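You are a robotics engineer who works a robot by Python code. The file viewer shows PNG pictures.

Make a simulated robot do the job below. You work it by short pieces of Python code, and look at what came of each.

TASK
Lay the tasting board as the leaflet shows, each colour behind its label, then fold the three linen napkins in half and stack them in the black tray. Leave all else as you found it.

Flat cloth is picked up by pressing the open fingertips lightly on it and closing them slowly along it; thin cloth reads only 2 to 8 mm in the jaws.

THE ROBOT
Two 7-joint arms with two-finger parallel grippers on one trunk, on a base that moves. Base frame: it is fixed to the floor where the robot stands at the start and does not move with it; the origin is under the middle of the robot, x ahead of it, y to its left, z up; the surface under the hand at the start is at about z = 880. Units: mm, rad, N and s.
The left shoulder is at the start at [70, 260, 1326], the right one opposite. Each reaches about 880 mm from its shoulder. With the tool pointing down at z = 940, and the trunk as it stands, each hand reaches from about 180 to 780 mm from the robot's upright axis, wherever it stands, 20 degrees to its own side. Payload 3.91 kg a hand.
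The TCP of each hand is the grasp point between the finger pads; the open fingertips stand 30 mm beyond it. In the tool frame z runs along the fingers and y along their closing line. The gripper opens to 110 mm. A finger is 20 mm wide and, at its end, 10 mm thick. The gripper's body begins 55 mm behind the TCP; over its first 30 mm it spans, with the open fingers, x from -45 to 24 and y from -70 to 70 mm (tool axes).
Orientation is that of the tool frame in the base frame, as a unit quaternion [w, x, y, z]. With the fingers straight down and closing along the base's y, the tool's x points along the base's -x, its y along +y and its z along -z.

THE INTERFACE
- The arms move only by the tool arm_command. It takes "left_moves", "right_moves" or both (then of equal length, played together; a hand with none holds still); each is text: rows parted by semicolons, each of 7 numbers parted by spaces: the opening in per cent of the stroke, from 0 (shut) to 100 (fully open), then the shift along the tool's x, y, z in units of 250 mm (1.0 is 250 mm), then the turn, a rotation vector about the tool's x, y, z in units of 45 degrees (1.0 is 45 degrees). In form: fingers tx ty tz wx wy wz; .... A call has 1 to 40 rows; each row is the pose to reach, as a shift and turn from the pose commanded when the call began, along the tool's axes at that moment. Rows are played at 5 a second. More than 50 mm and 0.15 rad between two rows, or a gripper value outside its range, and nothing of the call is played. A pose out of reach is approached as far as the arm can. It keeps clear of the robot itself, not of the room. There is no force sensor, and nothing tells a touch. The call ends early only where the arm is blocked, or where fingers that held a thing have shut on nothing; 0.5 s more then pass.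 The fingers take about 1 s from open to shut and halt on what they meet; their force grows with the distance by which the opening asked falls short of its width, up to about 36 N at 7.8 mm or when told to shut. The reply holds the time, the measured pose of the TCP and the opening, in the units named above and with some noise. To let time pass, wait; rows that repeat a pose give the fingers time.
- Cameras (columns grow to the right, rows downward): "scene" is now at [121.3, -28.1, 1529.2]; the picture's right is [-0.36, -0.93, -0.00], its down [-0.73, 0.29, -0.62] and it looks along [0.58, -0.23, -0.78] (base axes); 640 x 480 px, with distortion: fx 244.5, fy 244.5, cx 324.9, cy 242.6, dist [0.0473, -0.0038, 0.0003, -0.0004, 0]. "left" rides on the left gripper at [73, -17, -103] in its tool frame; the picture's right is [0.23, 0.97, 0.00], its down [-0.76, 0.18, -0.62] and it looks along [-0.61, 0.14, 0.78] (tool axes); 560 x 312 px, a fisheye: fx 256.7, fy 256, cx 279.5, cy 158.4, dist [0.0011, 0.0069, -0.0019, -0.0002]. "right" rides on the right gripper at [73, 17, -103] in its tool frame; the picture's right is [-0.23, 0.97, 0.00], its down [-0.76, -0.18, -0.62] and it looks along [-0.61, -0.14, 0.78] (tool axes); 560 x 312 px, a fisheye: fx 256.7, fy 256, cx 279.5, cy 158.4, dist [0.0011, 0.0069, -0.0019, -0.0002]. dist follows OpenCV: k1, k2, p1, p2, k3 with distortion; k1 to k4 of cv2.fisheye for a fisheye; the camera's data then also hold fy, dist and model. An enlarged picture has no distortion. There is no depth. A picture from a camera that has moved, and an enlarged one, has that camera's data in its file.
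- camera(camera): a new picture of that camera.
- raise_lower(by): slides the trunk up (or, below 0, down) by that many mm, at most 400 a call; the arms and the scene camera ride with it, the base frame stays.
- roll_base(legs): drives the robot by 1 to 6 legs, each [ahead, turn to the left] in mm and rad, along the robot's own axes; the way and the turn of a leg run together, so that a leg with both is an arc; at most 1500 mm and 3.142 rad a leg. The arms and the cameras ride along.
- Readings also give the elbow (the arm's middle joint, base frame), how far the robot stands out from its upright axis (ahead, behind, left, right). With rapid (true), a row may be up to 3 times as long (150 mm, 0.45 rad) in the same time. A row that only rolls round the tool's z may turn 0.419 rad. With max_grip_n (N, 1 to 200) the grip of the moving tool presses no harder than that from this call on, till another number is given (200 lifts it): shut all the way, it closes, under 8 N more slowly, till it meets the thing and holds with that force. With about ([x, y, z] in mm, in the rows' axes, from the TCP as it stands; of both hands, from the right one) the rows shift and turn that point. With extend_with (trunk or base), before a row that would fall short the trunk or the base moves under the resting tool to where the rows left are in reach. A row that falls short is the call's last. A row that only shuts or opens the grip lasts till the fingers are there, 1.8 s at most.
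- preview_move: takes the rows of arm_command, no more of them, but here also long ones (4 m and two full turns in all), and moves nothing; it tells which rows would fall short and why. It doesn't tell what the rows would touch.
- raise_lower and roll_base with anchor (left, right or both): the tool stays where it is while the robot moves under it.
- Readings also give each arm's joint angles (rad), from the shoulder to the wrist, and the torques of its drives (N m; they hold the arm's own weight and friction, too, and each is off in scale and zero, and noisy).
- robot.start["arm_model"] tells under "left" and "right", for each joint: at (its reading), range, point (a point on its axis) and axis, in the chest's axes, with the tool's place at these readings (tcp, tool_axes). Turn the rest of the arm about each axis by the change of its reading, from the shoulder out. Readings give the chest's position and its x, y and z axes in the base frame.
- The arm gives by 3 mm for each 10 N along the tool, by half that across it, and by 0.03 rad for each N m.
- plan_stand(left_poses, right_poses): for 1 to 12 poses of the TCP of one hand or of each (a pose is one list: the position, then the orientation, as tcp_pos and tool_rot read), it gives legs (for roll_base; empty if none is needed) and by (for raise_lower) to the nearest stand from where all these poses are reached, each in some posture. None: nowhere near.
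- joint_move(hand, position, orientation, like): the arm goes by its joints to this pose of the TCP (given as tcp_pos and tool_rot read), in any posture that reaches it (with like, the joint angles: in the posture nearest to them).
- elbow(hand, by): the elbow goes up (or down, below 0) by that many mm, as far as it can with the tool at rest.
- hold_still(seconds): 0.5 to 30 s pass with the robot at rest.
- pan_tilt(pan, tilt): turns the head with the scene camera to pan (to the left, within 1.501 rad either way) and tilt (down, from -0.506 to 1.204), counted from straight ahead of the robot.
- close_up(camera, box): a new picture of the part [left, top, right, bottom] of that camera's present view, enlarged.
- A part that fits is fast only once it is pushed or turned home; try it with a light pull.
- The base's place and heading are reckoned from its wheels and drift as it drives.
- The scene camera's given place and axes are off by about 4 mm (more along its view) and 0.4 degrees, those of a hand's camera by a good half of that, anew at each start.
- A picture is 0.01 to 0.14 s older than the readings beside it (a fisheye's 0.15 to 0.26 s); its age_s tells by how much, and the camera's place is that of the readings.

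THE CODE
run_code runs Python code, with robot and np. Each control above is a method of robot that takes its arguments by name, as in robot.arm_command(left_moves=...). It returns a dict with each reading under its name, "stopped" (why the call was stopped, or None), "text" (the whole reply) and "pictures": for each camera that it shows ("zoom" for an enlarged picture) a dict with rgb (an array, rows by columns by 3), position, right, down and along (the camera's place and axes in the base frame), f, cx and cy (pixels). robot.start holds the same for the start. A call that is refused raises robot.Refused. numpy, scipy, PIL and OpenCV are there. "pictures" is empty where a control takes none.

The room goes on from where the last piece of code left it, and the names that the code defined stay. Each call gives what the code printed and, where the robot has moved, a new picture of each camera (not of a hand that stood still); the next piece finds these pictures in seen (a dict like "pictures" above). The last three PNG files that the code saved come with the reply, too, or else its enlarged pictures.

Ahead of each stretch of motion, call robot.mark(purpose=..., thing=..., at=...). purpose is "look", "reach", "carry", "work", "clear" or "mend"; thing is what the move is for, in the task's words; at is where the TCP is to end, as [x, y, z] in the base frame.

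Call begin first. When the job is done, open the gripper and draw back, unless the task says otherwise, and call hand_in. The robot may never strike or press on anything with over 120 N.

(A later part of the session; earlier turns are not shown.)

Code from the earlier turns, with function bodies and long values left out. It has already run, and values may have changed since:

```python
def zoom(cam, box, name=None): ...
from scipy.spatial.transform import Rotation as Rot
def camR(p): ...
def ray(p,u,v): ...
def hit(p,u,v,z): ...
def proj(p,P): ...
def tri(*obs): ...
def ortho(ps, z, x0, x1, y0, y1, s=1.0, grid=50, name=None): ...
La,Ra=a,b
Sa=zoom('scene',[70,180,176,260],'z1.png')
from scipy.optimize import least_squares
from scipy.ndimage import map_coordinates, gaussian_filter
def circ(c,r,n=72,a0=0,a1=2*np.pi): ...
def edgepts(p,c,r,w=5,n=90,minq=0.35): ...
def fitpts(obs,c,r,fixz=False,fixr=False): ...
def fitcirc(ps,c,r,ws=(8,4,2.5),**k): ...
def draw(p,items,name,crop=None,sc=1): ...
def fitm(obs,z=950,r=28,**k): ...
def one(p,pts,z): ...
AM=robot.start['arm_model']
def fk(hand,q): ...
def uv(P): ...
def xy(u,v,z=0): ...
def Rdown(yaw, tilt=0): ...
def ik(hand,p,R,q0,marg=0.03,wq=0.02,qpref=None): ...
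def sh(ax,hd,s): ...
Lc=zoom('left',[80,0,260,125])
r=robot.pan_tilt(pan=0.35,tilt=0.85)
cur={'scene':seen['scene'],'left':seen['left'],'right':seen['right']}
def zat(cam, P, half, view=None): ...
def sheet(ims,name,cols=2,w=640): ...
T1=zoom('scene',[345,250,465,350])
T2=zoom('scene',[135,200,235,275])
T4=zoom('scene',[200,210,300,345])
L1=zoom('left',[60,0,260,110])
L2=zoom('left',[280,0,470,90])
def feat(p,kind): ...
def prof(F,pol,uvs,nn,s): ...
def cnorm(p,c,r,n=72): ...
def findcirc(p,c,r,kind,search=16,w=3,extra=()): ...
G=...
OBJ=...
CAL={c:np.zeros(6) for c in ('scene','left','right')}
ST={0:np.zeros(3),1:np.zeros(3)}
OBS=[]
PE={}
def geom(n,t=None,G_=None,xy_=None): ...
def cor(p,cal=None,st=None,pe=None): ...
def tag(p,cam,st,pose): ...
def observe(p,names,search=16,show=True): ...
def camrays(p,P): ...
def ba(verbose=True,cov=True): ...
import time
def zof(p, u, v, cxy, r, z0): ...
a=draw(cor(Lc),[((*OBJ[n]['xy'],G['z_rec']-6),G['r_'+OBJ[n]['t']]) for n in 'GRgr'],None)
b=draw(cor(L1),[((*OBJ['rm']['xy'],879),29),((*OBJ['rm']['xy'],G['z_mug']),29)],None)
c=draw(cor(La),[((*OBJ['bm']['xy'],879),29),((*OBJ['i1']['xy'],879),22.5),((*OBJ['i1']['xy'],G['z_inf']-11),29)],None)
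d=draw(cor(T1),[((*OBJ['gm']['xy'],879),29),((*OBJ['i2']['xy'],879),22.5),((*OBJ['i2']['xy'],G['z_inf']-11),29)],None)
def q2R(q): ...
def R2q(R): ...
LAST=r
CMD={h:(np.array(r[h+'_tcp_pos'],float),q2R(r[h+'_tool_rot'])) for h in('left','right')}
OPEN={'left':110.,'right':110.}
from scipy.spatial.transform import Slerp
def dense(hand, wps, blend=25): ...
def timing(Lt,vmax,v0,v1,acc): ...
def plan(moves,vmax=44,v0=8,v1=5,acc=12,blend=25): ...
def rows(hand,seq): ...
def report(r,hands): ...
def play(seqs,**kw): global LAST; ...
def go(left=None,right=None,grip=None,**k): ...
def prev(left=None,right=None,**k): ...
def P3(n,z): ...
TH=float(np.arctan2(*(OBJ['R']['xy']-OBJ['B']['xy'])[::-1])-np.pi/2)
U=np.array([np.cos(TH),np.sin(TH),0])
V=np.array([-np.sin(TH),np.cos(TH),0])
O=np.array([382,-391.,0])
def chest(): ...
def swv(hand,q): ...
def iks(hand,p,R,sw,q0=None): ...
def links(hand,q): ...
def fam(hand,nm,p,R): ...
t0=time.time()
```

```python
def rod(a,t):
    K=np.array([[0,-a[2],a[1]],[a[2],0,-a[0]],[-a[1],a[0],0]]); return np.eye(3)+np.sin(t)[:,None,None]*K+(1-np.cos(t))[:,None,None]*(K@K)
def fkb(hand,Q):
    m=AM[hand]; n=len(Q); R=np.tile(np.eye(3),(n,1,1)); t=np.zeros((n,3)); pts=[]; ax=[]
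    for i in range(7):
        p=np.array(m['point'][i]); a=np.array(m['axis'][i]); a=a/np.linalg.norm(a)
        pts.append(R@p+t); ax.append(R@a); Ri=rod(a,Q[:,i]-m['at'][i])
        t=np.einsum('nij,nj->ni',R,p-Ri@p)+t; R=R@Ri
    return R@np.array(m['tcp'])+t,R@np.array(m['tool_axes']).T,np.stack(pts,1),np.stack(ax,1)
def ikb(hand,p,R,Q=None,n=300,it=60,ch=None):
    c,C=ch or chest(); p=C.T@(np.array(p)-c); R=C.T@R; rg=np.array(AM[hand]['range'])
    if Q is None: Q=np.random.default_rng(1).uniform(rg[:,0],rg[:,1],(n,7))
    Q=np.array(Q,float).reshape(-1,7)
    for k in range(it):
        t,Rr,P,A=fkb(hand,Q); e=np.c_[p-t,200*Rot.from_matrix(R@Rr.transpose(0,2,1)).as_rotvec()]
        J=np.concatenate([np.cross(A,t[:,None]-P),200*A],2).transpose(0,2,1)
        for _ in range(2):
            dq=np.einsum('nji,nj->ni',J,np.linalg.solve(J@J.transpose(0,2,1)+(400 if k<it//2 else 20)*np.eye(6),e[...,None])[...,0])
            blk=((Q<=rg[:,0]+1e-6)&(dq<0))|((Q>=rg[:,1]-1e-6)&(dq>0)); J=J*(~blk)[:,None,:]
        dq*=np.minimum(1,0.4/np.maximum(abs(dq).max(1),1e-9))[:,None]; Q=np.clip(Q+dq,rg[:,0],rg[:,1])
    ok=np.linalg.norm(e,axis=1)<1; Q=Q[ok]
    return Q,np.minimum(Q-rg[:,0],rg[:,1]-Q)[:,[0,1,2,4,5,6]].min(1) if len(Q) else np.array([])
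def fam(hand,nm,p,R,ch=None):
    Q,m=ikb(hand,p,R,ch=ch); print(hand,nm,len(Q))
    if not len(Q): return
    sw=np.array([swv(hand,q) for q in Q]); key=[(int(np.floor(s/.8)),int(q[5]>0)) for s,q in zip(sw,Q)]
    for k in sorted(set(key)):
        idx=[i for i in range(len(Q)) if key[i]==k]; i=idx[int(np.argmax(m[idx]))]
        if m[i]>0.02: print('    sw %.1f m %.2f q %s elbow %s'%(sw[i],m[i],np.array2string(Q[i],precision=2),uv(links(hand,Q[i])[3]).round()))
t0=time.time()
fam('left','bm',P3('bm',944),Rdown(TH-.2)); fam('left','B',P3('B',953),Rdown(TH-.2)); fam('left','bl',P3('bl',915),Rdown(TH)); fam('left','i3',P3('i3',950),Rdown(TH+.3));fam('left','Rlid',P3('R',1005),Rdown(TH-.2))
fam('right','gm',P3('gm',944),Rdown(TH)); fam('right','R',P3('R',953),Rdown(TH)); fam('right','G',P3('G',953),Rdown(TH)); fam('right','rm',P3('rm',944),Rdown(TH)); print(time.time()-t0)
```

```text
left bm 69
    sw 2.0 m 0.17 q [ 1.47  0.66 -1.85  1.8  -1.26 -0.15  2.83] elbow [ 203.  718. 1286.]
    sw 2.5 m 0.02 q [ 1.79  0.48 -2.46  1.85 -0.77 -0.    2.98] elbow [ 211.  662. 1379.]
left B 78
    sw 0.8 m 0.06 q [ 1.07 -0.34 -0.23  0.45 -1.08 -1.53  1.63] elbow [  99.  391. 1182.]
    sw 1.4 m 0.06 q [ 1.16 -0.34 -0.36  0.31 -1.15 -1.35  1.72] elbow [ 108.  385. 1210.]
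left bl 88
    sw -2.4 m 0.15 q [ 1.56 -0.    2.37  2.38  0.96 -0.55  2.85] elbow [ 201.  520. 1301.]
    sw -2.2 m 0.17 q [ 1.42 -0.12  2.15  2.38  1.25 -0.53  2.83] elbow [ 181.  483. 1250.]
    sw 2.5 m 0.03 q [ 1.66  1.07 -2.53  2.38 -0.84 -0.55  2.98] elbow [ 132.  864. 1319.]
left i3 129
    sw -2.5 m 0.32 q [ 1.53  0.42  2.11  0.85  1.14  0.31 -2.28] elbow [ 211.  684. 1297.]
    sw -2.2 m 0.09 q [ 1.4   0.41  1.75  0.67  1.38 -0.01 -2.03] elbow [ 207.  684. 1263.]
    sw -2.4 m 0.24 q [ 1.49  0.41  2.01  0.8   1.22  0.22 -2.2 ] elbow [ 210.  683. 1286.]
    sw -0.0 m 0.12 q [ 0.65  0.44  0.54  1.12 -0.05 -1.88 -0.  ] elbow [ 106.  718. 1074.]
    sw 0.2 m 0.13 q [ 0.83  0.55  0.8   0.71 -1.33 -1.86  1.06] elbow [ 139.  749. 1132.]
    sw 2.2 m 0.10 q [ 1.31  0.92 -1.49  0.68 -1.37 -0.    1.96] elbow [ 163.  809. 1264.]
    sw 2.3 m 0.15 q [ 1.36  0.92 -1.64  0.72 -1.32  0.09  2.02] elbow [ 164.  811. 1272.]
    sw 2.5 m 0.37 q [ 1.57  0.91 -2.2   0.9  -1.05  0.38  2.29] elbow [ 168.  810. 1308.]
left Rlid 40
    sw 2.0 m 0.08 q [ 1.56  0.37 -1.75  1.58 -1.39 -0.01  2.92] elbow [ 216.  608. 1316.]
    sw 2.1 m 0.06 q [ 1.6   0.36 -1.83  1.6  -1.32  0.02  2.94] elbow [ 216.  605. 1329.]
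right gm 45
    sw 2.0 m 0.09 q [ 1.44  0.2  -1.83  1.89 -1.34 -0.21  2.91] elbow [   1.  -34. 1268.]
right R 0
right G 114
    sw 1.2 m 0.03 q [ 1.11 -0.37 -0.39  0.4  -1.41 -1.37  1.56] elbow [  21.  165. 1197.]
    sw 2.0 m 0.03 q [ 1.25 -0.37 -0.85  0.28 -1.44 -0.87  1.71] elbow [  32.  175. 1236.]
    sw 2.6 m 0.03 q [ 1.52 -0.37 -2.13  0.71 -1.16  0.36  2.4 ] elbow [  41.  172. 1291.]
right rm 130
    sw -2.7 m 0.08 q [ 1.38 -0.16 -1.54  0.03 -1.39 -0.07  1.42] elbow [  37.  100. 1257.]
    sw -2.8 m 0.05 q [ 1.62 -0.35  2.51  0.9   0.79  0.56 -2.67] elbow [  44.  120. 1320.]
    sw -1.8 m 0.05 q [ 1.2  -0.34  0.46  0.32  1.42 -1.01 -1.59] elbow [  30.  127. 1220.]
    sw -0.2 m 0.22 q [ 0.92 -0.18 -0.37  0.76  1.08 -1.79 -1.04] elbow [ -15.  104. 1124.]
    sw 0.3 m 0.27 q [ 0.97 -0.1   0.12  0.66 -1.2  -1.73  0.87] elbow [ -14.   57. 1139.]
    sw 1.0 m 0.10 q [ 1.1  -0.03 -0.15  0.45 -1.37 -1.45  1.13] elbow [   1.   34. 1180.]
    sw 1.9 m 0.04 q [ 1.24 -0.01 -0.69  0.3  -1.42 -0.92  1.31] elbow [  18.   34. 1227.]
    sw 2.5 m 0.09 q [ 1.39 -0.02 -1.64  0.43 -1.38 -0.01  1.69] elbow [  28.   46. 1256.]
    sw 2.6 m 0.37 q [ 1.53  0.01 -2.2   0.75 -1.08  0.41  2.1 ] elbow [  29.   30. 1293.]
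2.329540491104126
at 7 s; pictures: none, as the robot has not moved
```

```python
SEED=np.array([[1.5,a,b,c,-1.1,d,e] for a in(0,.6) for b in(-1.7,-2.0,-2.3) for c in(.8,1.8) for d in(-.2,.3) for e in(1.2,2.5)])
def bestup(hand,p,R,ch=None):
    Q,m=ikb(hand,p,R,SEED,it=36,ch=ch)
    k=(Q[:,2]<-1.2)&(Q[:,4]<0) if len(Q) else []
    if not np.any(k): return None,-1
    Q=Q[k]; m=np.minimum(m[k],np.minimum(Q[:,3]-.3,2.513-Q[:,3])); return Q[m.argmax()],m.max()
def scan(hand,nm,z,tilts,yaws):
    print(hand,nm)
    for t in tilts: print('   tilt',t,' '.join('%+.1f:%5.2f'%(y,bestup(hand,P3(nm,z),Rdown(TH+y,t))[1]) for y in yaws))
t0=time.time()
scan('left','bm',944,(0,.25),(-1.2,-.8,-.4,0,.4,.8))
scan('left','B',953,(0,.25,.4),(-1.2,-.8,-.4,0,.4))
scan('left','G',990,(0,.25),(-.8,-.4,0,.4))
scan('left','R',990,(0,.25),(-.8,-.4,0,.4))
scan('left','b',935,(0,.25),(-1.2,-.8,-.4,0,.4))
scan('left','bl',915,(0,.25),(-.8,-.4,0,.4,.8,1.2))
scan('left','rl',915,(0,.25,.4),(-.4,0,.4,.8))
scan('right','gm',944,(0,.25),(-.8,-.4,0,.4,.8))
scan('right','G',953,(0,.25,.4),(-.4,0,.4,.8,1.2))
scan('right','R',953,(.25,.4,.55),(0,.4,.8,1.2))
print(time.time()-t0)
```

```text
left bm
   tilt 0 -1.2: 0.42 -0.8: 0.42 -0.4: 0.33 +0.0: 0.02 +0.4:-1.00 +0.8: 0.20
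   tilt 0.25 -1.2: 0.56 -0.8: 0.53 -0.4: 0.31 +0.0:-1.00 +0.4:-1.00 +0.8: 0.09
left B
   tilt 0 -1.2:-1.00 -0.8:-1.00 -0.4:-1.00 +0.0:-1.00 +0.4:-1.00
   tilt 0.25 -1.2: 0.31 -0.8: 0.28 -0.4: 0.21 +0.0: 0.11 +0.4:-1.00
   tilt 0.4 -1.2: 0.43 -0.8: 0.38 -0.4: 0.27 +0.0: 0.10 +0.4:-1.00
left G
   tilt 0 -0.8: 0.40 -0.4: 0.26 +0.0: 0.01 +0.4:-1.00
   tilt 0.25 -0.8: 0.49 -0.4: 0.18 +0.0:-1.00 +0.4:-1.00
left R
   tilt 0 -0.8: 0.41 -0.4: 0.24 +0.0:-1.00 +0.4:-1.00
   tilt 0.25 -0.8: 0.50 -0.4: 0.16 +0.0:-1.00 +0.4:-1.00
left b
   tilt 0 -1.2: 0.12 -0.8: 0.12 -0.4: 0.12 +0.0: 0.03 +0.4:-1.00
   tilt 0.25 -1.2: 0.32 -0.8: 0.27 -0.4: 0.15 +0.0:-1.00 +0.4:-1.00
left bl
   tilt 0 -0.8: 0.14 -0.4: 0.14 +0.0: 0.02 +0.4:-1.00 +0.8: 0.14 +1.2: 0.14
   tilt 0.25 -0.8: 0.10 -0.4: 0.07 +0.0: 0.03 +0.4:-1.00 +0.8: 0.05 +1.2: 0.08
left rl
   tilt 0 -0.4:-1.00 +0.0:-1.00 +0.4:-1.00 +0.8:-1.00
   tilt 0.25 -0.4:-1.00 +0.0:-1.00 +0.4:-1.00 +0.8:-1.00
   tilt 0.4 -0.4:-1.00 +0.0: 0.21 +0.4: 0.27 +0.8: 0.12
right gm
   tilt 0 -0.8:-1.00 -0.4:-1.00 +0.0: 0.10 +0.4: 0.42 +0.8: 0.44
   tilt 0.25 -0.8:-1.00 -0.4:-1.00 +0.0:-1.00 +0.4: 0.44 +0.8: 0.47
right G
   tilt 0 -0.4: 0.03 +0.0: 0.03 +0.4: 0.03 +0.8: 0.03 +1.2: 0.03
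   tilt 0.25 -0.4: 0.17 +0.0: 0.25 +0.4: 0.30 +0.8: 0.32 +1.2: 0.29
   tilt 0.4 -0.4: 0.12 +0.0: 0.32 +0.4: 0.40 +0.8: 0.44 +1.2: 0.40
right R
   tilt 0.25 +0.0:-1.00 +0.4: 0.02 +0.8: 0.04 +1.2: 0.00
   tilt 0.4 +0.0: 0.05 +0.4: 0.14 +0.8: 0.18 +1.2: 0.15
   tilt 0.55 +0.0: 0.12 +0.4: 0.24 +0.8: 0.29 +1.2: 0.26
4.106531381607056
at 7 s; pictures: none, as the robot has not moved
```

```python
def tcp_for(pt,R,d):  # TCP so that the tool point (0,0,d) lies at pt
    return np.array(pt,float)-R[:,2]*d
def jpath(hand,q1,n=11):
    q0=np.array(LAST[hand+'_joint angles']); c,C=chest()
    Q=q0+np.linspace(0,1,n)[:,None]*(q1-q0); t,R,P,A=fkb(hand,Q)
    for i in range(n):
        T=C@t[i]+c; Rr=C@R[i]
        pts=np.array([T+Rr@np.array(v) for v in [(10,65,30),(-10,65,30),(10,-65,30),(-10,-65,30),(-45,70,-55),(-45,-70,-55),(95,0,-90)]]); Wp=np.array([uv(x) for x in pts])
        leaf=((337+(Wp[:,2]-879)*0.59-Wp[:,0])*0.86).min()
        print(uv(T).round(),'axis',np.round([Rr[:,2]@U,Rr[:,2]@V,Rr[2,2]],2),'minz',Wp[:,2].min().round(),'leaf gap',leaf.round(),'elbow',uv(C@P[i,3]+c).round())
RLm=Rdown(TH-.6,.25)
gb=tcp_for(P3('bm',929),RLm,15); hb=gb+[0,0,85]
q1,m=bestup('left',hb,RLm); print(np.round(q1,2).tolist(),m); jpath('left',q1)
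q=cor(T4); print('tray rim',tri((cor(Sa),530,422),(q,192,249)),[uv(hit(q,*u,899)) for u in((192,249),(267,37),(430,39))])
```

```text
[1.79, 0.76, -2.07, 2.13, -1.07, -0.26, 2.62] 0.38198772139931503
[ 307.  219. 1048.] axis [-0.  0. -1.] minz 1018.0 leaf gap 70.0 elbow [  86.  411. 1135.]
[ 373.  217. 1122.] axis [ 0.4 -0.  -0.9] minz 1085.0 leaf gap 52.0 elbow [ 118.  435. 1156.]
[ 407.  206. 1199.] axis [ 0.7 -0.1 -0.7] minz 1165.0 leaf gap 62.0 elbow [ 147.  461. 1179.]
[ 411.  187. 1259.] axis [ 0.9 -0.2 -0.5] minz 1217.0 leaf gap 86.0 elbow [ 171.  490. 1205.]
[ 394.  169. 1288.] axis [ 0.9 -0.4 -0.3] minz 1224.0 leaf gap 108.0 elbow [ 190.  522. 1232.]
[ 369.  162. 1280.] axis [ 0.8 -0.5 -0.2] minz 1211.0 leaf gap 120.0 elbow [ 205.  556. 1260.]
[ 345.  177. 1242.] axis [ 0.7 -0.6 -0.3] minz 1181.0 leaf gap 117.0 elbow [ 214.  593. 1288.]
[ 325.  220. 1184.] axis [ 0.6 -0.6 -0.5] minz 1144.0 leaf gap 102.0 elbow [ 217.  632. 1314.]
[ 305.  293. 1121.] axis [ 0.5 -0.5 -0.7] minz 1089.0 leaf gap 86.0 elbow [ 214.  672. 1338.]
[ 276.  391. 1066.] axis [ 0.4 -0.4 -0.8] minz 1035.0 leaf gap 83.0 elbow [ 205.  714. 1359.]
[ 232.  502. 1029.] axis [ 0.2 -0.1 -1. ] minz 997.0 leaf gap 109.0 elbow [ 190.  755. 1376.]
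tray rim (array([729.5, 266. , 917.7]), [0.3, 0.3]) [array([215.9, 724.4, 899. ]), array([477.7, 726.1, 899. ]), array([476.7, 554.7, 899. ])]
at 7 s; pictures: none, as the robot has not moved
```

```python
def track(hand,q,seq,pref=None,gain=0.0):
    # follow poses with local IK; optional null-space pull to pref
    out=[]
    for p,R,w in seq:
        Q,m=ikb(hand,p,R,q if pref is None else q+gain*(pref-q),it=24)
        if not len(Q): return out,False
        q=Q[0]; out.append(q)
    return out,True
def selfmotion(hand,q,sign,n=120):
    rg=np.array(AM[hand]['range']); t0_,R0_,_,_=fkb(hand,q[None]); prevn=None; path=[q]
    for k in range(n):
        t,Rr,P,A=fkb(hand,q[None]); J=np.concatenate([np.cross(A,t[:,None]-P),200*A],2)[0].T
        nv=np.linalg.svd(J)[2][-1]
        if prevn is None: nv*=sign*np.sign(swv(hand,q+.01*nv)-swv(hand,q))
        elif nv@prevn<0: nv=-nv
        prevn=nv; e=np.r_[t0_[0]-t[0],200*Rot.from_matrix(R0_[0]@Rr[0].T).as_rotvec()]
        q=q+0.05*nv+np.linalg.pinv(J)@e; path.append(q)
        if swv(hand,q)>2.4: break
    path=np.array(path); return path,np.minimum(path-rg[:,0],rg[:,1]-path)
qn=np.array(LAST['left_joint angles'])
for nm,p,R in [('now',*CMD['left'])]+[('f%.1f t%.2f y%.1f'%(f,t,y),CMD['left'][0]*(1-f)+f*hb,Rdown(TH+y,t)) for f in(0.2,.6,1) for t in(.25,.45,.7) for y in(-.6,-1.0)]:
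    s=plan({'left':[(p+1e-3,R,None)]})['left']; qs,ok=track('left',qn,s)
    if not ok: print(nm,'not reached'); continue
    path,m=selfmotion('left',qs[-1],1); print(nm,'q',np.round(qs[-1],2).tolist(),'sw %.2f -> %.2f'%(swv('left',path[0]),swv('left',path[-1])),'margins',np.round(m.min(0),2).tolist())
```

```text
now not reached
f0.2 t0.25 y-0.6 not reached
f0.2 t0.25 y-1.0 not reached
f0.2 t0.45 y-0.6 not reached
f0.2 t0.45 y-1.0 not reached
f0.2 t0.70 y-0.6 q [0.47, -0.11, -0.31, 1.83, -0.14, -1.61, 0.21] sw 0.06 -> 2.43 margins [1.37, 0.29, -0.07, 0.68, -1.35, -0.62, 2.0]
f0.2 t0.70 y-1.0 q [0.47, -0.4, 0.06, 1.8, 0.13, -1.69, -0.77] sw -0.42 -> 2.42 margins [1.4, 0.0, 0.04, 0.72, -1.55, -0.86, 1.32]
f0.6 t0.25 y-0.6 not reached
f0.6 t0.25 y-1.0 not reached
f0.6 t0.45 y-0.6 not reached
f0.6 t0.45 y-1.0 not reached
f0.6 t0.70 y-0.6 not reached
f0.6 t0.70 y-1.0 not reached
f1.0 t0.25 y-0.6 not reached
f1.0 t0.25 y-1.0 not reached
f1.0 t0.45 y-0.6 not reached
f1.0 t0.45 y-1.0 not reached
f1.0 t0.70 y-0.6 not reached
f1.0 t0.70 y-1.0 not reached
at 7 s; pictures: none, as the robot has not moved
```

```python
HP=np.array([(10,65,30),(-10,65,30),(10,-65,30),(-10,-65,30),(-45,70,-55),(-45,-70,-55),(95,0,-90)],float)
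def jeval(hand,q0,q1,n=25):
    c,C=chest(); Q=q0+np.linspace(0,1,n)[:,None]*(q1-q0); t,R,P,A=fkb(hand,Q); T=t@C.T+c; Rr=C@R
    d=T[-1]-T[0]; s=np.clip((T-T[0])@d/(d@d),0,1); dev=np.linalg.norm(T-T[0]-s[:,None]*d,axis=1).max()
    W=T[:,None]+np.einsum('nij,kj->nki',Rr,HP); u=(W-O)@U
    return dev,((337+(W[...,2]-879)*.59-u)*.86).min(),W[...,2].min()
res=[]
for y in(-.4,-.6,-.8,-1.0):
  for t in(.15,.25):
    for dz in(85,130):
        R=Rdown(TH+y,t); p=tcp_for(P3('bm',929),R,15)+[0,0,dz]; Q,m=ikb('left',p,R,n=150)
        for q,mm in zip(Q,m):
            if mm>.04 and q[2]<-1: res.append((*jeval('left',qn,q),y,t,dz,mm,q))
res.sort(key=lambda x:x[0]); seenk=set()
for x in res:
    if x[3:6] in seenk: continue
    seenk.add(x[3:6]); print(np.round(x[:7],2).tolist(),np.round(x[7],2).tolist())
```

```text
[216.98, 22.51, 997.01, -1.0, 0.25, 85.0, 0.04] [1.36, 0.86, -1.4, 2.07, -1.42, -0.24, 2.07]
[219.76, 29.86, 997.01, -0.8, 0.25, 85.0, 0.05] [1.41, 0.84, -1.48, 2.1, -1.42, -0.28, 2.32]
[222.02, 30.38, 997.69, -1.0, 0.15, 85.0, 0.05] [1.48, 0.8, -1.56, 2.01, -1.42, -0.16, 2.1]
[222.64, 36.65, 997.01, -0.6, 0.25, 85.0, 0.05] [1.47, 0.81, -1.57, 2.11, -1.41, -0.31, 2.58]
[224.16, 37.36, 997.69, -0.6, 0.15, 85.0, 0.04] [1.53, 0.77, -1.63, 2.04, -1.42, -0.19, 2.57]
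[225.3, 43.06, 997.01, -0.4, 0.25, 85.0, 0.05] [1.53, 0.77, -1.66, 2.12, -1.42, -0.32, 2.84]
[225.98, 35.0, 997.69, -0.8, 0.15, 85.0, 0.07] [1.53, 0.79, -1.63, 2.03, -1.39, -0.17, 2.34]
[226.15, 41.33, 997.69, -0.4, 0.15, 85.0, 0.05] [1.56, 0.75, -1.68, 2.04, -1.42, -0.2, 2.8]
[253.52, 30.73, 1017.52, -1.0, 0.25, 130.0, 0.04] [1.53, 0.87, -1.48, 2.12, -1.42, -0.13, 2.14]
[256.23, 36.32, 1017.52, -0.8, 0.25, 130.0, 0.04] [1.57, 0.85, -1.54, 2.14, -1.43, -0.17, 2.39]
[257.15, 36.24, 1017.52, -1.0, 0.15, 130.0, 0.04] [1.63, 0.8, -1.62, 2.05, -1.43, -0.05, 2.16]
[259.95, 42.18, 1017.52, -0.6, 0.25, 130.0, 0.04] [1.63, 0.81, -1.62, 2.16, -1.42, -0.19, 2.64]
[260.05, 39.87, 1017.52, -0.8, 0.15, 130.0, 0.05] [1.66, 0.79, -1.66, 2.07, -1.42, -0.06, 2.39]
[261.05, 42.48, 1017.52, -0.6, 0.15, 130.0, 0.04] [1.68, 0.77, -1.68, 2.08, -1.42, -0.08, 2.62]
[263.91, 45.67, 1017.52, -0.4, 0.15, 130.0, 0.05] [1.71, 0.75, -1.73, 2.09, -1.42, -0.09, 2.84]
[264.51, 47.33, 1017.52, -0.4, 0.25, 130.0, 0.05] [1.69, 0.77, -1.71, 2.17, -1.41, -0.21, 2.9]
at 7 s; pictures: none, as the robot has not moved
```

```python
RLm=Rdown(TH-.3,.33); RLB=Rdown(TH-.8,.33)
gb=tcp_for(P3('bm',928),RLm,15); hb=gb+[0,0,75]
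pB=tcp_for(P3('B',928+9.3),RLB,15)
p0=CMD['left'][0]
w1=[(p0*.85+hb*.15,Rdown(TH-.45,.25),100),(hb,RLm,84)]
def prevlong(hand,wps):
    s=[];R=CMD[hand][1]
    for w in wps:
        w=tuple(w)+(None,); R=R if w[1] is None else w[1]; s.append((np.array(w[0],float),R,80))
    print(robot.preview_move(**{hand+'_moves':rows(hand,s)})['text'])
prev(left=w1)
prevlong('left',w1+[(gb,),(gb+[0,0,50],),(pB+[0,0,40],RLB),(pB,),(pB+[0,0,70],)])
qs,ok=track('left',np.clip(qn,-2.0,3),plan({'left':w1+[(gb,),(gb+[0,0,50],),(pB+[0,0,40],RLB),(pB,)]})['left']); print(ok,len(qs))
for q in qs[::3]: print(np.round(q,2).tolist(),uv(links('left',q)[3]).round())
```

```text
11 rows: left hand would fall short: row 3, 4, 5, 6, 7, 8, 9, 10, 11 (row 3: the arm would meet the robot's body; short by 13.0 mm and 0.07 rad; another posture of the arm reaches the last pose; with extend_with the robot looks for a place from which the rows are in reach)
left hand would fall short: row 1, 2, 3, 4, 5, 6, 7 (row 1: the arm would meet the robot's body; short by 29.0 mm and 0.175 rad; another posture of the arm reaches the last pose; with extend_with the robot looks for a place from which the rows are in reach)
False 0
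at 7 s; pictures: scene
```

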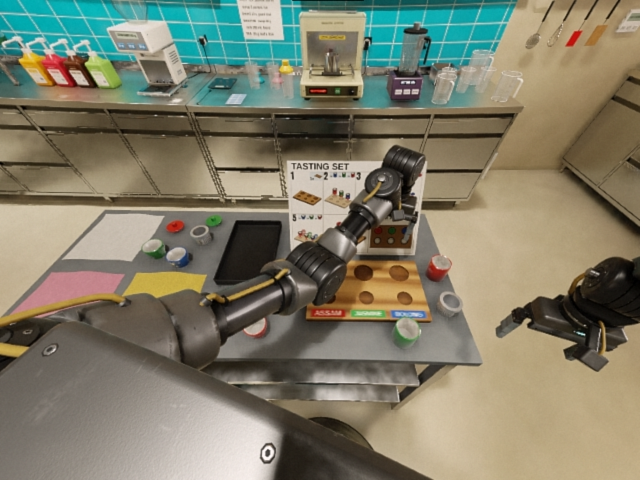

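```python
for (u_,v_,z_) in [(300,300,1030),(290,400,1030),(270,480,1030),(300,500,1030),(290,400,990)]:
  for t in(.35,.55,.75):
    az=np.arctan2(v_-620,u_+160); R=Rdown(TH+az,t); p=xy(u_,v_,z_)
    q,e,m=iks('left',p,R,0.0,[.6,-.1,-.2,1.6,0,-1.7,0])
    if e>1: print(u_,v_,z_,t,'no'); continue
    path,mm=selfmotion('left',q,1)
    print(u_,v_,z_,t,np.round(q,2).tolist(),'->',np.round(path[-1],2).tolist(),'margins',np.round(mm.min(0),2).tolist())
```

```text
300 300 1030 0.35 [0.59, -0.16, -0.23, 1.65, -0.01, -1.92, 0.01] -> [1.58, -0.1, -2.7, 0.99, 2.77, -3.35, -0.39] margins [1.39, 0.24, -0.13, 0.86, -1.31, -1.34, 2.13]
300 300 1030 0.55 [0.5, -0.13, -0.24, 1.78, -0.02, -1.74, 0.02] -> [1.58, -0.04, -2.62, 1.3, 2.8, -2.88, -0.37] margins [1.38, 0.27, -0.06, 0.74, -1.33, -0.87, 2.08]
300 300 1030 0.75 [0.4, -0.11, -0.21, 1.86, -0.19, -1.53, 0.15] -> [1.6, -0.96, 1.95, 1.83, 0.82, -0.73, -2.53] margins [1.37, -0.6, 0.62, 0.65, -0.3, 0.47, 0.48]
290 400 1030 0.35 no
290 400 1030 0.55 [0.39, -0.05, -0.11, 2.0, -0.01, -1.84, 0.02] -> [1.63, 0.16, -2.66, 1.75, 2.78, -2.51, -0.24] margins [1.33, 0.35, -0.1, 0.51, -1.31, -0.5, 2.47]
290 400 1030 0.75 [0.28, -0.04, -0.11, 2.07, -0.04, -1.61, 0.04] -> [1.57, 0.19, -2.63, 1.89, 2.8, -2.13, -0.27] margins [1.4, 0.37, -0.07, 0.44, -1.34, -0.12, 2.34]
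270 480 1030 0.35 no
270 480 1030 0.55 [0.29, 0.0, 0.01, 2.17, -0.01, -1.91, 0.02] -> [1.64, 0.33, -2.71, 2.06, 2.72, -2.22, -0.13] margins [1.33, 0.4, -0.14, 0.34, -1.25, -0.22, 2.75]
270 480 1030 0.75 [0.18, 0.0, 0.02, 2.23, -0.04, -1.66, 0.04] -> [1.55, 0.34, -2.7, 2.17, 2.7, -1.83, -0.11] margins [1.33, 0.4, -0.13, 0.28, -1.24, 0.17, 2.78]
300 500 1030 0.35 no
300 500 1030 0.55 [0.33, 0.02, 0.07, 2.09, -0.02, -1.88, 0.02] -> [1.64, 0.37, -2.7, 1.92, 2.75, -2.36, -0.18] margins [1.32, 0.42, -0.13, 0.42, -1.29, -0.35, 2.62]
300 500 1030 0.75 [0.23, 0.02, 0.08, 2.16, -0.04, -1.64, 0.04] -> [1.57, 0.39, -2.68, 2.04, 2.77, -1.97, -0.19] margins [1.38, 0.42, -0.11, 0.35, -1.31, 0.03, 2.58]
290 400 990 0.35 [0.42, -0.05, -0.11, 1.85, -0.01, -1.92, 0.01] -> [1.56, 0.12, -2.67, 1.45, 2.78, -2.91, -0.3] margins [1.41, 0.35, -0.11, 0.67, -1.31, -0.9, 2.34]
290 400 990 0.55 [0.32, -0.04, -0.11, 1.95, -0.02, -1.72, 0.02] -> [1.53, 0.15, -2.65, 1.65, 2.81, -2.5, -0.29] margins [1.44, 0.36, -0.09, 0.57, -1.34, -0.5, 2.28]
290 400 990 0.75 [0.22, -0.03, -0.06, 2.01, -0.25, -1.48, 0.19] -> [1.47, 0.17, -2.63, 1.76, 2.87, -2.14, -0.34] margins [1.37, 0.37, -0.07, 0.5, -1.41, -0.13, 1.69]
at 7 s; pictures: none, as the robot has not moved
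```

```python
res=[]; t0=time.time()
SEED2=np.array([[a,.6,b,2.0,-1.2,d,e] for a in(1.0,1.5) for b in(-.7,-1.1,-1.5,-1.9) for d in(-.8,-.2) for e in(1.2,2.2)])
for (u_,v_) in[(230,500),(170,520),(130,480),(170,420)]:
 for z_ in(1020,1080):
  for y in(-.3,-.7,-1.1):
    for t in(.25,.5,.75):
        R=Rdown(TH+y,t); p=xy(u_,v_,z_); Q,m=ikb('left',p,R,SEED2,it=40)
        for q,mm in zip(Q,m):
            if mm>.06 and q[4]<0 and q[5]>-1.4 and q[3]<2.45: res.append((*jeval('left',qn,q),u_,v_,z_,y,t,mm,q))
ok=[x for x in res if x[0]<185]; ok.sort(key=lambda x:-x[1]); seenk=set(); print(len(res),len(ok),time.time()-t0)
for x in ok:
    if x[3:8] in seenk: continue
    seenk.add(x[3:8]); print(np.round(x[:9],2).tolist(),np.round(x[9],2).tolist())
    if len(seenk)>24: break
```

```text
535 26 2.682373046875
[180.74, 59.57, 991.25, 170.0, 420.0, 1020.0, -0.7, 0.75, 0.11] [1.31, 0.66, -1.66, 2.43, -1.35, -1.05, 2.84]
[183.87, 15.21, 991.25, 170.0, 420.0, 1020.0, -1.1, 0.75, 0.52] [0.94, 0.91, -1.19, 2.34, -0.95, -0.68, 1.78]
[183.53, -8.23, 991.25, 230.0, 500.0, 1020.0, -0.7, 0.75, 0.32] [0.68, 0.98, -0.8, 2.31, -1.15, -0.81, 1.99]
at 7 s; pictures: none, as the robot has not moved
```

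```python
print(uv(CMD['left'][0]),uv(links('left',qn)[1]))
for (u_,v_,z_,t) in [(307,219,1047,0),(307,219,1010,0),(307,219,985,0),(307,219,965,0),(315,215,990,.0),(320,215,990,.1),(330,215,1010,.1),(330,200,1000,.2),(340,200,1010,.3),(307,219,985,.3),(307,219,985,.5),(307,219,1030,.6),(290,260,1000,.6)]:
    az=-.34 if t==0 else np.arctan2(v_-620,u_+160); R=Rdown(TH+az,t); p=xy(u_,v_,z_)
    q,e,m=iks('left',p,R,0.0,np.clip(qn,-2,3))
    if e>1: print(u_,v_,z_,t,'no',round(e,1)); continue
    path,mm=selfmotion('left',q,1)
    print(u_,v_,z_,t,np.round(q,2).tolist(),'->',np.round(path[-1],2).tolist(),'margins',np.round(mm.min(0),2).tolist())
```

```text
[ 306.8  218.9 1046.9] [-162.8  624.9 1325.8]
307 219 1047 0 [0.92, -0.3, -0.22, 1.05, 0.0, -2.01, 0.37] -> [1.57, -0.42, 0.62, -0.22, 1.27, -0.92, -0.78] margins [1.4, -0.1, 1.91, -0.26, 0.01, -0.05, 2.02]
307 219 1010 0 [0.89, -0.3, -0.24, 1.01, 0.01, -1.93, 0.37] -> [1.5, -0.42, 0.59, -0.21, 1.19, -0.9, -0.72] margins [1.47, -0.1, 1.97, -0.25, 0.09, 0.07, 2.07]
307 219 985 0 [0.86, -0.29, -0.2, 0.96, -0.1, -1.87, 0.45] -> [1.36, -0.25, -0.57, 0.07, -1.28, -1.04, 1.61] margins [1.61, 0.09, 1.99, 0.03, 0.17, 0.14, 1.39]
307 219 965 0 [0.85, -0.29, -0.24, 0.93, -0.01, -1.81, 0.38] -> [1.32, -0.25, -0.56, 0.08, -1.21, -1.05, 1.55] margins [1.65, 0.11, 2.0, 0.04, 0.24, 0.19, 1.45]
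315 215 990 0.0 [0.9, -0.3, -0.22, 0.91, -0.01, -1.84, 0.38] -> [1.36, -0.25, -0.45, 0.04, -1.17, -1.15, 1.47] margins [1.61, 0.1, 2.12, 0.01, 0.27, 0.16, 1.51]
320 215 990 0.1 [0.85, -0.28, -0.24, 1.02, -0.0, -1.8, 0.01] -> [1.38, -0.21, -1.08, 0.26, -1.4, -0.56, 1.55] margins [1.58, 0.11, 1.49, 0.22, 0.07, 0.21, 1.45]
330 215 1010 0.1 [0.89, -0.28, -0.22, 1.0, -0.01, -1.82, 0.01] -> [1.4, -0.22, -0.8, 0.16, -1.35, -0.8, 1.39] margins [1.56, 0.11, 1.76, 0.12, 0.11, 0.19, 1.61]
330 200 1000 0.2 [0.85, -0.29, -0.25, 1.04, 0.0, -1.72, 0.0] -> [1.56, -0.13, -1.95, 0.73, -1.13, 0.16, 2.14] margins [1.41, 0.12, 0.62, 0.43, 0.09, 0.29, 0.86]
340 200 1010 0.3 [0.82, -0.27, -0.25, 1.12, 0.01, -1.67, -0.0] -> [1.65, -0.07, -2.11, 0.95, -0.93, 0.16, 2.35] margins [1.32, 0.13, 0.46, 0.64, 0.09, 0.34, 0.65]
307 219 985 0.3 [0.68, -0.24, -0.27, 1.3, -0.06, -1.72, 0.05] -> [1.74, -0.71, 2.38, 1.22, 0.77, 0.1, -2.55] margins [1.22, -0.41, 0.19, 0.86, -0.09, 0.29, 0.45]
307 219 985 0.5 [0.58, -0.21, -0.32, 1.45, 0.03, -1.56, -0.02] -> [1.71, 0.03, -2.29, 1.41, -0.63, -0.19, 2.62] margins [1.25, 0.19, 0.28, 1.06, 0.09, 0.45, 0.38]
307 219 1030 0.6 [0.58, -0.21, -0.36, 1.57, 0.18, -1.58, -0.13] -> [1.8, 0.07, -2.27, 1.54, -0.62, -0.29, 2.66] margins [1.17, 0.18, 0.29, 0.94, -0.05, 0.42, 0.34]
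290 260 1000 0.6 [0.46, -0.16, -0.27, 1.7, -0.12, -1.58, 0.1] -> [1.67, -0.92, 2.11, 1.65, 0.78, -0.49, -2.55] margins [1.3, -0.59, 0.46, 0.81, -0.22, 0.42, 0.45]
at 7 s; pictures: none, as the robot has not moved
```

```python
from scipy.optimize import minimize
RLm=Rdown(TH-.6,.25); gb=tcp_for(P3('bm',928),RLm,15); hb=gb+[0,0,80]
q1,m=bestup('left',hb,RLm); rg=np.array(AM['left']['range'])
def plen(hand,a,b,n=12):
    t,R,P,A=fkb(hand,a+np.linspace(0,1,n)[:,None]*(b-a)); r=Rot.from_matrix(R[1:]@R[:-1].transpose(0,2,1)).magnitude()
    return np.linalg.norm(np.diff(t,axis=0),axis=1).sum()+120*r.sum()
def cost(qm):
    c=plen('left',qn,qm)+plen('left',qm,q1)
    for a,b in((qn,qm),(qm,q1)):
        d,g,z=jeval('left',a,b,12); c+=5*max(0,d-130)+10*max(0,68-g)+10*max(0,990-z)
    return c+2000*(max(0,.93-qm[0])+max(0,-.25-qm[1]))+100*np.abs(qm-qn).sum()*.2+100*np.abs(qm-q1).sum()*.2
bs=None
for f in(.3,.5,.7):
    x=qn+f*(q1-qn); x[4]=-1.35
    s=minimize(cost,x,method='Powell',bounds=list(zip(rg[:,0]+.07,rg[:,1]-.07)),options=dict(maxfev=2500,xtol=1e-2,ftol=1e-3))
    print(round(s.fun),np.round(s.x,2).tolist())
    if bs is None or s.fun<bs.fun: bs=s
qm=bs.x; print(jeval('left',qn,qm),jeval('left',qm,q1),np.round(q1,2).tolist())
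jpath('left',qm,6); keep=LAST['left_joint angles']; LAST['left_joint angles']=list(qm); jpath('left',q1,6); LAST['left_joint angles']=keep
```

```text
938 [0.93, -0.12, -0.72, 1.37, -1.11, -1.82, 1.68]
987 [1.03, 0.03, -1.08, 1.59, -1.4, -1.54, 2.61]
1334 [1.63, 0.19, -1.45, 1.55, -1.38, -0.79, 2.63]
(np.float64(21.794630000160858), np.float64(67.99373943560305), np.float64(1017.5224367507788)) (np.float64(50.58045789605618), np.float64(67.89506724483901), np.float64(991.0084627180498)) [1.78, 0.75, -2.07, 2.12, -1.06, -0.27, 2.61]
[ 307.  219. 1048.] axis [-0.  0. -1.] minz 1018.0 leaf gap 70.0 elbow [  86.  411. 1135.]
[ 320.  220. 1062.] axis [ 0.2  0.1 -1. ] minz 1022.0 leaf gap 68.0 elbow [  92.  420. 1133.]
[ 327.  216. 1074.] axis [ 0.4  0.1 -0.9] minz 1029.0 leaf gap 71.0 elbow [  97.  429. 1130.]
[ 326.  211. 1082.] axis [ 0.6  0.1 -0.8] minz 1035.0 leaf gap 78.0 elbow [ 102.  439. 1127.]
[ 320.  205. 1085.] axis [ 0.7  0.1 -0.7] minz 1039.0 leaf gap 86.0 elbow [ 107.  449. 1124.]
[ 308.  201. 1082.] axis [ 0.8  0.  -0.6] minz 1037.0 leaf gap 93.0 elbow [ 111.  460. 1122.]
[ 308.  201. 1082.] axis [ 0.8  0.  -0.6] minz 1037.0 leaf gap 93.0 elbow [ 111.  460. 1122.]
[ 323.  188. 1125.] axis [ 0.8 -0.2 -0.5] minz 1088.0 leaf gap 93.0 elbow [ 162.  506. 1169.]
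[ 319.  207. 1125.] axis [ 0.8 -0.4 -0.5] minz 1088.0 leaf gap 86.0 elbow [ 197.  560. 1223.]
[ 310.  270. 1092.] axis [ 0.6 -0.4 -0.6] minz 1054.0 leaf gap 74.0 elbow [ 214.  621. 1280.]
[ 287.  376. 1051.] axis [ 0.5 -0.3 -0.8] minz 1014.0 leaf gap 69.0 elbow [ 212.  686. 1331.]
[ 232.  502. 1023.] axis [ 0.2 -0.1 -1. ] minz 991.0 leaf gap 106.0 elbow [ 191.  754. 1372.]
at 7 s; pictures: none, as the robot has not moved
```

```python
def pose_of(hand,q):
    c,C=chest(); t,R,_,_=fk(hand,q); return C@t+c,Rot.from_matrix(C@R).as_matrix()
def jmove(hand,p,R,like):
    global LAST
    r=robot.joint_move(hand=hand,position=[float(x) for x in p],orientation=R2q(R),like=[float(x) for x in like]); LAST=r
    CMD[hand]=(np.array(p,float),R); report(r,[hand]); return r
robot.mark(purpose='reach',thing='blue mug',at=[float(x) for x in hb])
pm,Rm=pose_of('left',qm)
r=jmove('left',pm,Rm,qm)
e=jeval('left',np.array(r['left_joint angles']),q1); print(e)
if not r['stopped'] and e[0]<150 and e[1]>45:
    r=jmove('left',hb,RLm,q1)
```

```text
left t 8.6 tcp [724.9, -257.6, 1082.4] err [0.1 0.4 0.1] mrad [ 1.9 -0.7 -5.1] w 110.0 elbow uv [ 113.2  464.5 1119. ] q [0.927, -0.103, -0.74, 1.391, -1.037, -1.817, 1.621]
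(np.float64(49.351581649200064), np.float64(68.67670020707666), np.float64(990.5774085388942))
left t 11.3 tcp [712.7, 52.4, 1022.3] err [-0.2  0.8 -0.2] mrad [-1.5  2.2  2.8] w 110.0 elbow uv [ 190.9  753.9 1375. ] q [1.791, 0.752, -2.093, 2.129, -1.045, -0.271, 2.613]
at 11 s; pictures: scene, left
```

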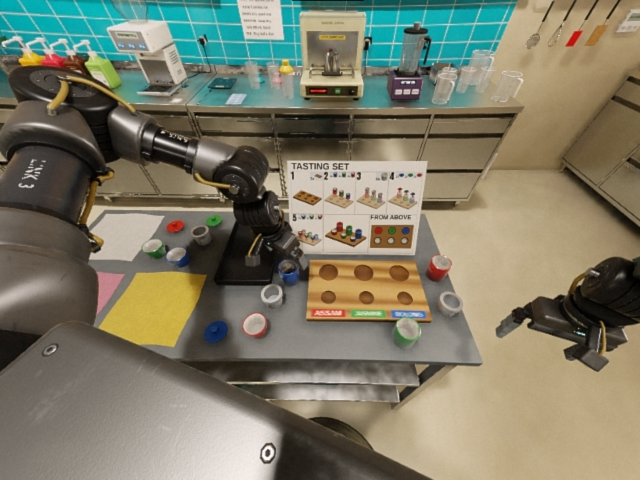

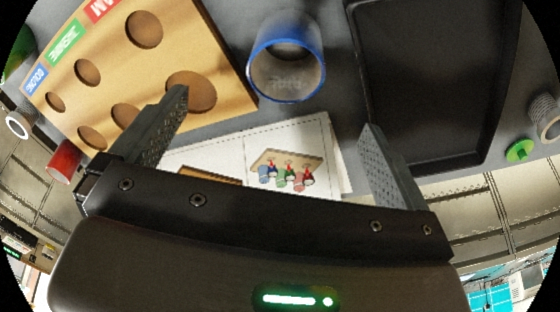

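```python
cur.update(seen)
NP=[10]
def look(cam,groups,search=14,name='z1.png',extra=()):
    NP[0]+=1; ims=[]; v=cur[cam]; v['cam']=cam; v['st']=STAND[0]
    for names,half in groups:
        names=names if isinstance(names,list) else [names]
        u=proj(cor(v),np.array([geom(n)[0] for n in names])).mean(0); h,w=v['rgb'].shape[:2]; hx=half*(4/3 if cam=='scene' else 1)
        box=[max(0,u[0]-hx),max(0,u[1]-half),min(w,u[0]+hx),min(h,u[1]+half)]
        p=tag(zoom(cam,[int(b) for b in box]),cam,STAND[0],cam[0]+str(NP[0])); ims.append(observe(p,names,search)); ZS.append(p)
    if name: sheet(ims+list(extra),name,cols=3 if cam!='scene' else 2)
    return ims
STAND=[1]; ZS=[]
OBS[:]=[o for o in OBS if not(o['p']['pose']=='l1' and o['n']=='G')]
look('left',[('bm',55),(['r','R'],65),(['g','b'],45)])
look('scene',[(['bm','i1'],40),(['bl','rc'],40),(['R','G','r','g'],45)],name='z2.png')
ba()
```

```text
cost 137.4 {'z_rec': (897.6, 1.2), 'r_rec': (30.4, 0.1), 'r_srec': (21.5, 0.0), 'z_mug': (946.5, 1.2), 'r_mug': (26.0, 0.1), 'z_inf': (930.6, 1.2), 'r_inf': (28.9, 0.1), 'r_infi': (20.8, 0.1), 'z_cup': (924.5, 1.2), 'r_cup': (27.2, 0.1), 'z_lid': (889.5, 1.5), 'r_lid': (28.5, 0.2)}
{'B': (array([ 658.6, -287.5]), array([0.9, 0.9])), 'G': (array([ 681.6, -180.2]), array([0.9, 0.9])), 'R': (array([704.6, -73.1]), array([0.9, 0.9])), 'b': (array([ 573.9, -269.4]), array([0.9, 0.9])), 'bc': (array([850.2, 383.7]), array([1.3, 1.4])), 'bl': (array([587.2, 254.1]), array([1.1, 1.2])), 'bm': (array([714.6,  46.6]), array([0.9, 0.9])), 'g': (array([ 596.9, -162.2]), array([0.8, 0.8])), 'gc': (array([902.4, 464.1]), array([1.5, 1.5])), 'gl': (array([1028.7,  299.9]), array([1.9, 1.5])), 'gm': (array([ 474.8, -221.9]), array([0.9, 0.8])), 'i1': (array([646. , 100.9]), array([0.9, 0.9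])), 'i2': (array([ 527.1, -372.6]), array([0.9, 1. ])), 'i3': (array([934.3, 324.5]), array([1.3, 1.3])), 'r': (array([619.7, -54.9]), array([0.8, 0.8])), 'rc': (array([569.9, 148.5]), array([0.9, 0.9])), 'rl': (array([1024.6,  433.4]), array([1.9, 1.7])), 'rm': (array([ 641.3, -402.1]), array([1., 1.]))}
cal {'scene': array([ 0.3, -0.1,  0.6,  4.3,  4.4,  1.6]), 'left': array([-1.4,  0.4, -2.1,  1.4, -9.7, -3.7]), 'right': array([-0.1,  0.2, -2.6, -2.9, -0.9,  4.1])} sd {'scene': array([1. , 1.1, 1.5, 1.3, 1.4, 1.3]), 'left': array([0.8, 0.9, 1.1, 1.6, 1.3, 1.2]), 'right': array([1. , 0.9, 1.2, 1.2, 1.2, 1.3])}
st {0: array([-0.8, -3. , -8.6]), 1: array([0., 0., 0.])}
bad [('l0', 'bl', 'lid', 0.53), ('r0', 'bm', 'mug', 0.5), ('l11', 'bm', 'mug', 1.61), ('l11', 'r', 'srec', 0.82)]
at 11 s; pictures: z1.png, z2.png
```

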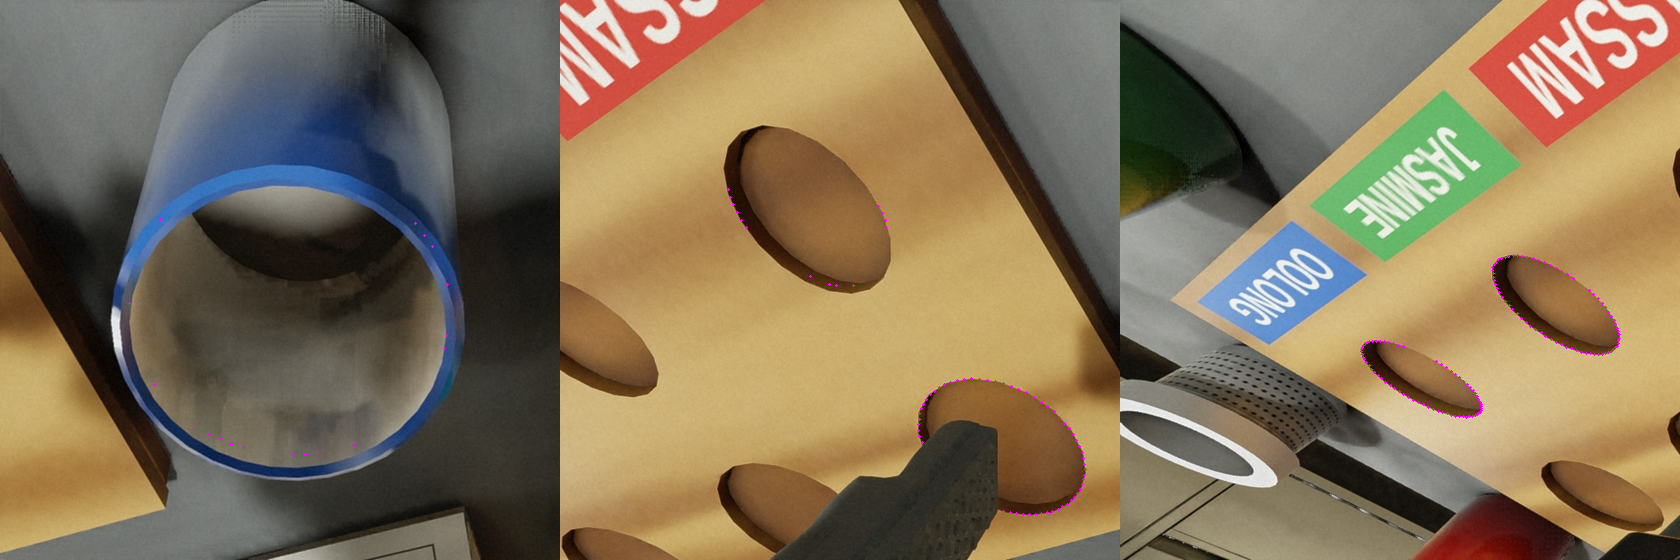

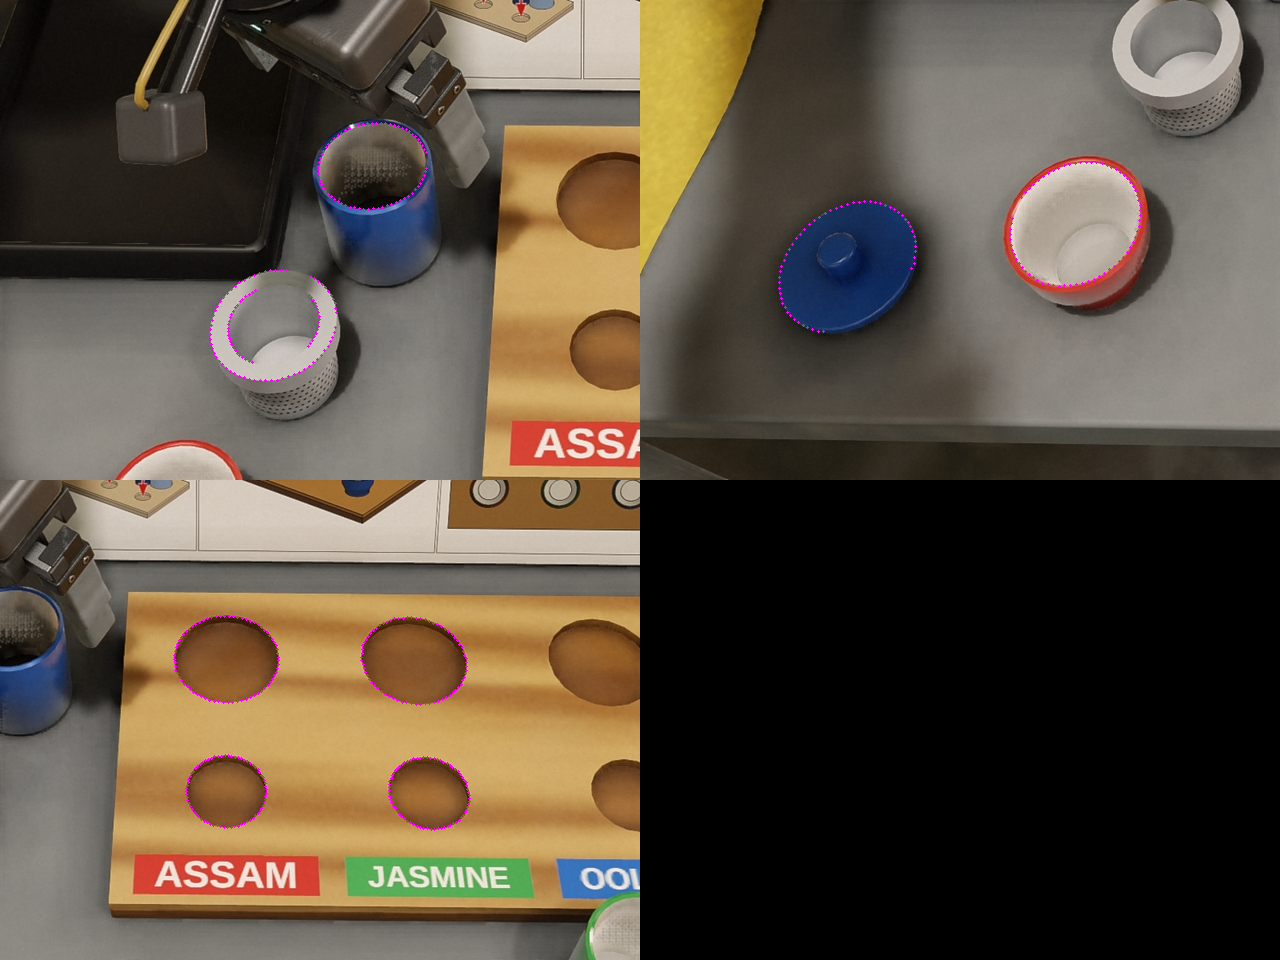

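```python
def findcirc(p,c,r,kind,search=40,w=4,extra=()):
    F,pol=feat(p,kind); h,wd=F.shape[:2]
    Fs=gaussian_filter(F,(1.8,1.8,0)); gy,gx=np.gradient(Fs,axis=(0,1))
    sets=[cnorm(p,c,rr) for rr in (r,)+tuple(extra)]
    u,nn=sets[0]; UU=np.concatenate([s[0] for s in sets]); NN=np.concatenate([s[1] for s in sets]); m=u.mean(0)
    D=np.stack(np.meshgrid(np.arange(-search,search+1,1.5),np.arange(-search,search+1,1.5)),-1).reshape(-1,2); bs=(-1,None,None)
    for sc in (0.97,0.985,1,1.015,1.03):
        q=np.round(((UU-m)*sc+m)[None]+D[:,None]).astype(int); ok=(q[...,0]>0)&(q[...,0]<wd)&(q[...,1]>0)&(q[...,1]<h)
        X=np.clip(q[...,0],0,wd-1); Y=np.clip(q[...,1],0,h-1)
        g=gx[Y,X]*NN[None,:,0:1]+gy[Y,X]*NN[None,:,1:2]
        g=np.linalg.norm(g,axis=2) if pol==0 else np.maximum(pol*g[...,0],0)
        s=(np.sqrt(g)*ok).sum(1)
        if s.max()>bs[0]: bs=(s.max(),D[s.argmax()],sc)
    u=(u-m)*bs[2]+m+bs[1]
    for ww in (w,3,2):
        s=np.arange(-ww,ww+.01,.25); pts,g=prof(F,pol,u,nn,s); g=gaussian_filter(g,(0,1.5))
        i=g.argmax(1); q=g.max(1); P=pts[np.arange(len(u)),i]
        ok=(i>0)&(i<len(s)-1)&(P[:,0]>3)&(P[:,0]<wd-4)&(P[:,1]>3)&(P[:,1]<h-4)
        ok&=q>0.25*np.percentile(q[ok],70) if ok.any() else ok
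        if ok.sum()<12: return None
        c2,r2,e=fitpts([(p,P[ok])],c,r,fixz=True); u,nn=cnorm(p,c2,r2)
    ok&=np.abs(((P-u)*nn).sum(1))<1.6
    return P[ok] if ok.sum()>=18 else None
OBS[:]=[o for o in OBS if o['p']['pose']!='l11']
rr=robot.camera(camera='left'); print(rr['text'][:300]); print({k:v for k,v in rr['pictures']['left'].items() if k!='rgb'}); print({k:v for k,v in ZS[0].items() if k!='rgb'})
look('left',[('bm',55),(['r','R'],65),(['g','b'],45)],search=36)
print(np.abs(ZS[-3]['rgb'].astype(float)-ZS[0]['rgb']).mean())
ba()
```

```text
taken
{'position': array([ 634.9,  110.3, 1104. ]), 'right': array([ 0.6,  0.8, -0.1]), 'down': array([ 0.5, -0.3,  0.8]), 'along': array([ 0.6, -0.5, -0.6]), 'f': 256.7, 'cx': 279.5, 'cy': 158.4, 'fy': 256.0, 'dist': array([ 0.,  0., -0., -0.]), 'model': 'fisheye', 'age_s': 0.232}
{'position': array([ 634.9,  110.3, 1104. ]), 'right': array([ 0.6,  0.8, -0.1]), 'down': array([ 0.5, -0.3,  0.8]), 'along': array([ 0.6, -0.5, -0.6]), 'f': 1091.5, 'cx': 257.1, 'cy': 716.2, 'age_s': 0.232, 'cam': 'left', 'st': 1, 'pose': 'l11'}
17.001602891156463
cost 103.5 {'z_rec': (898.0, 1.2), 'r_rec': (30.4, 0.1), 'r_srec': (21.5, 0.0), 'z_mug': (946.9, 1.1), 'r_mug': (25.9, 0.1), 'z_inf': (930.9, 1.2), 'r_inf': (28.9, 0.1), 'r_infi': (20.8, 0.1), 'z_cup': (924.8, 1.2), 'r_cup': (27.1, 0.1), 'z_lid': (889.8, 1.4), 'r_lid': (28.5, 0.2)}
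{'B': (array([ 658.5, -287.7]), array([0.9, 0.9])), 'G': (array([ 681.5, -180.5]), array([0.9, 0.9])), 'R': (array([704.5, -73.4]), array([0.9, 0.8])), 'b': (array([ 573.8, -269.5]), array([0.9, 0.9])), 'bc': (array([850.4, 383. ]), array([1.3, 1.3])), 'bl': (array([587.6, 253.7]), array([1.1, 1.2])), 'bm': (array([714.6,  46.1]), array([0.9, 0.9])), 'g': (array([ 596.8, -162.4]), array([0.8, 0.8])), 'gc': (array([902.7, 463.4]), array([1.5, 1.5])), 'gl': (array([1028.7,  299.1]), array([1.9, 1.4])), 'gm': (array([ 474.8, -222. ]), array([0.9, 0.8])), 'i1': (array([646.1, 100.5]), array([0.9, 0.9])), 'i2': (array([ 527. , -372.7]), array([0.9, 1. ])), 'i3': (array([934.5, 323.8]), array([1.3, 1.3])), 'r': (array([619.8, -55.2]), array([0.8, 0.8])), 'rc': (array([570.2, 148.2]), array([0.9, 0.9])), 'rl': (array([1024.8,  432.6]), array([1.9, 1.7])), 'rm': (array([ 641.1, -402.2]), array([1., 1.]))}
cal {'scene': array([ 0.4, -0.4,  0.7,  4.2,  4.7,  2. ]), 'left': array([-1.6,  0.2, -2.4,  0.4, -9.6, -3.9]), 'right': array([-0.1,  0.3, -2.8, -2.8, -1.2,  4.3])} sd {'scene': array([1. , 1.1, 1.5, 1.3, 1.4, 1.2]), 'left': array([0.8, 0.9, 1.1, 1.5, 1.3, 1.2]), 'right': array([1. , 0.9, 1.2, 1.2, 1.2, 1.3])}
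st {0: array([-0.6, -3.1, -9.2]), 1: array([0., 0., 0.])}
bad [('l0', 'bl', 'lid', 0.53), ('r0', 'bm', 'mug', 0.51)]
at 11 s; pictures: z1.png
```

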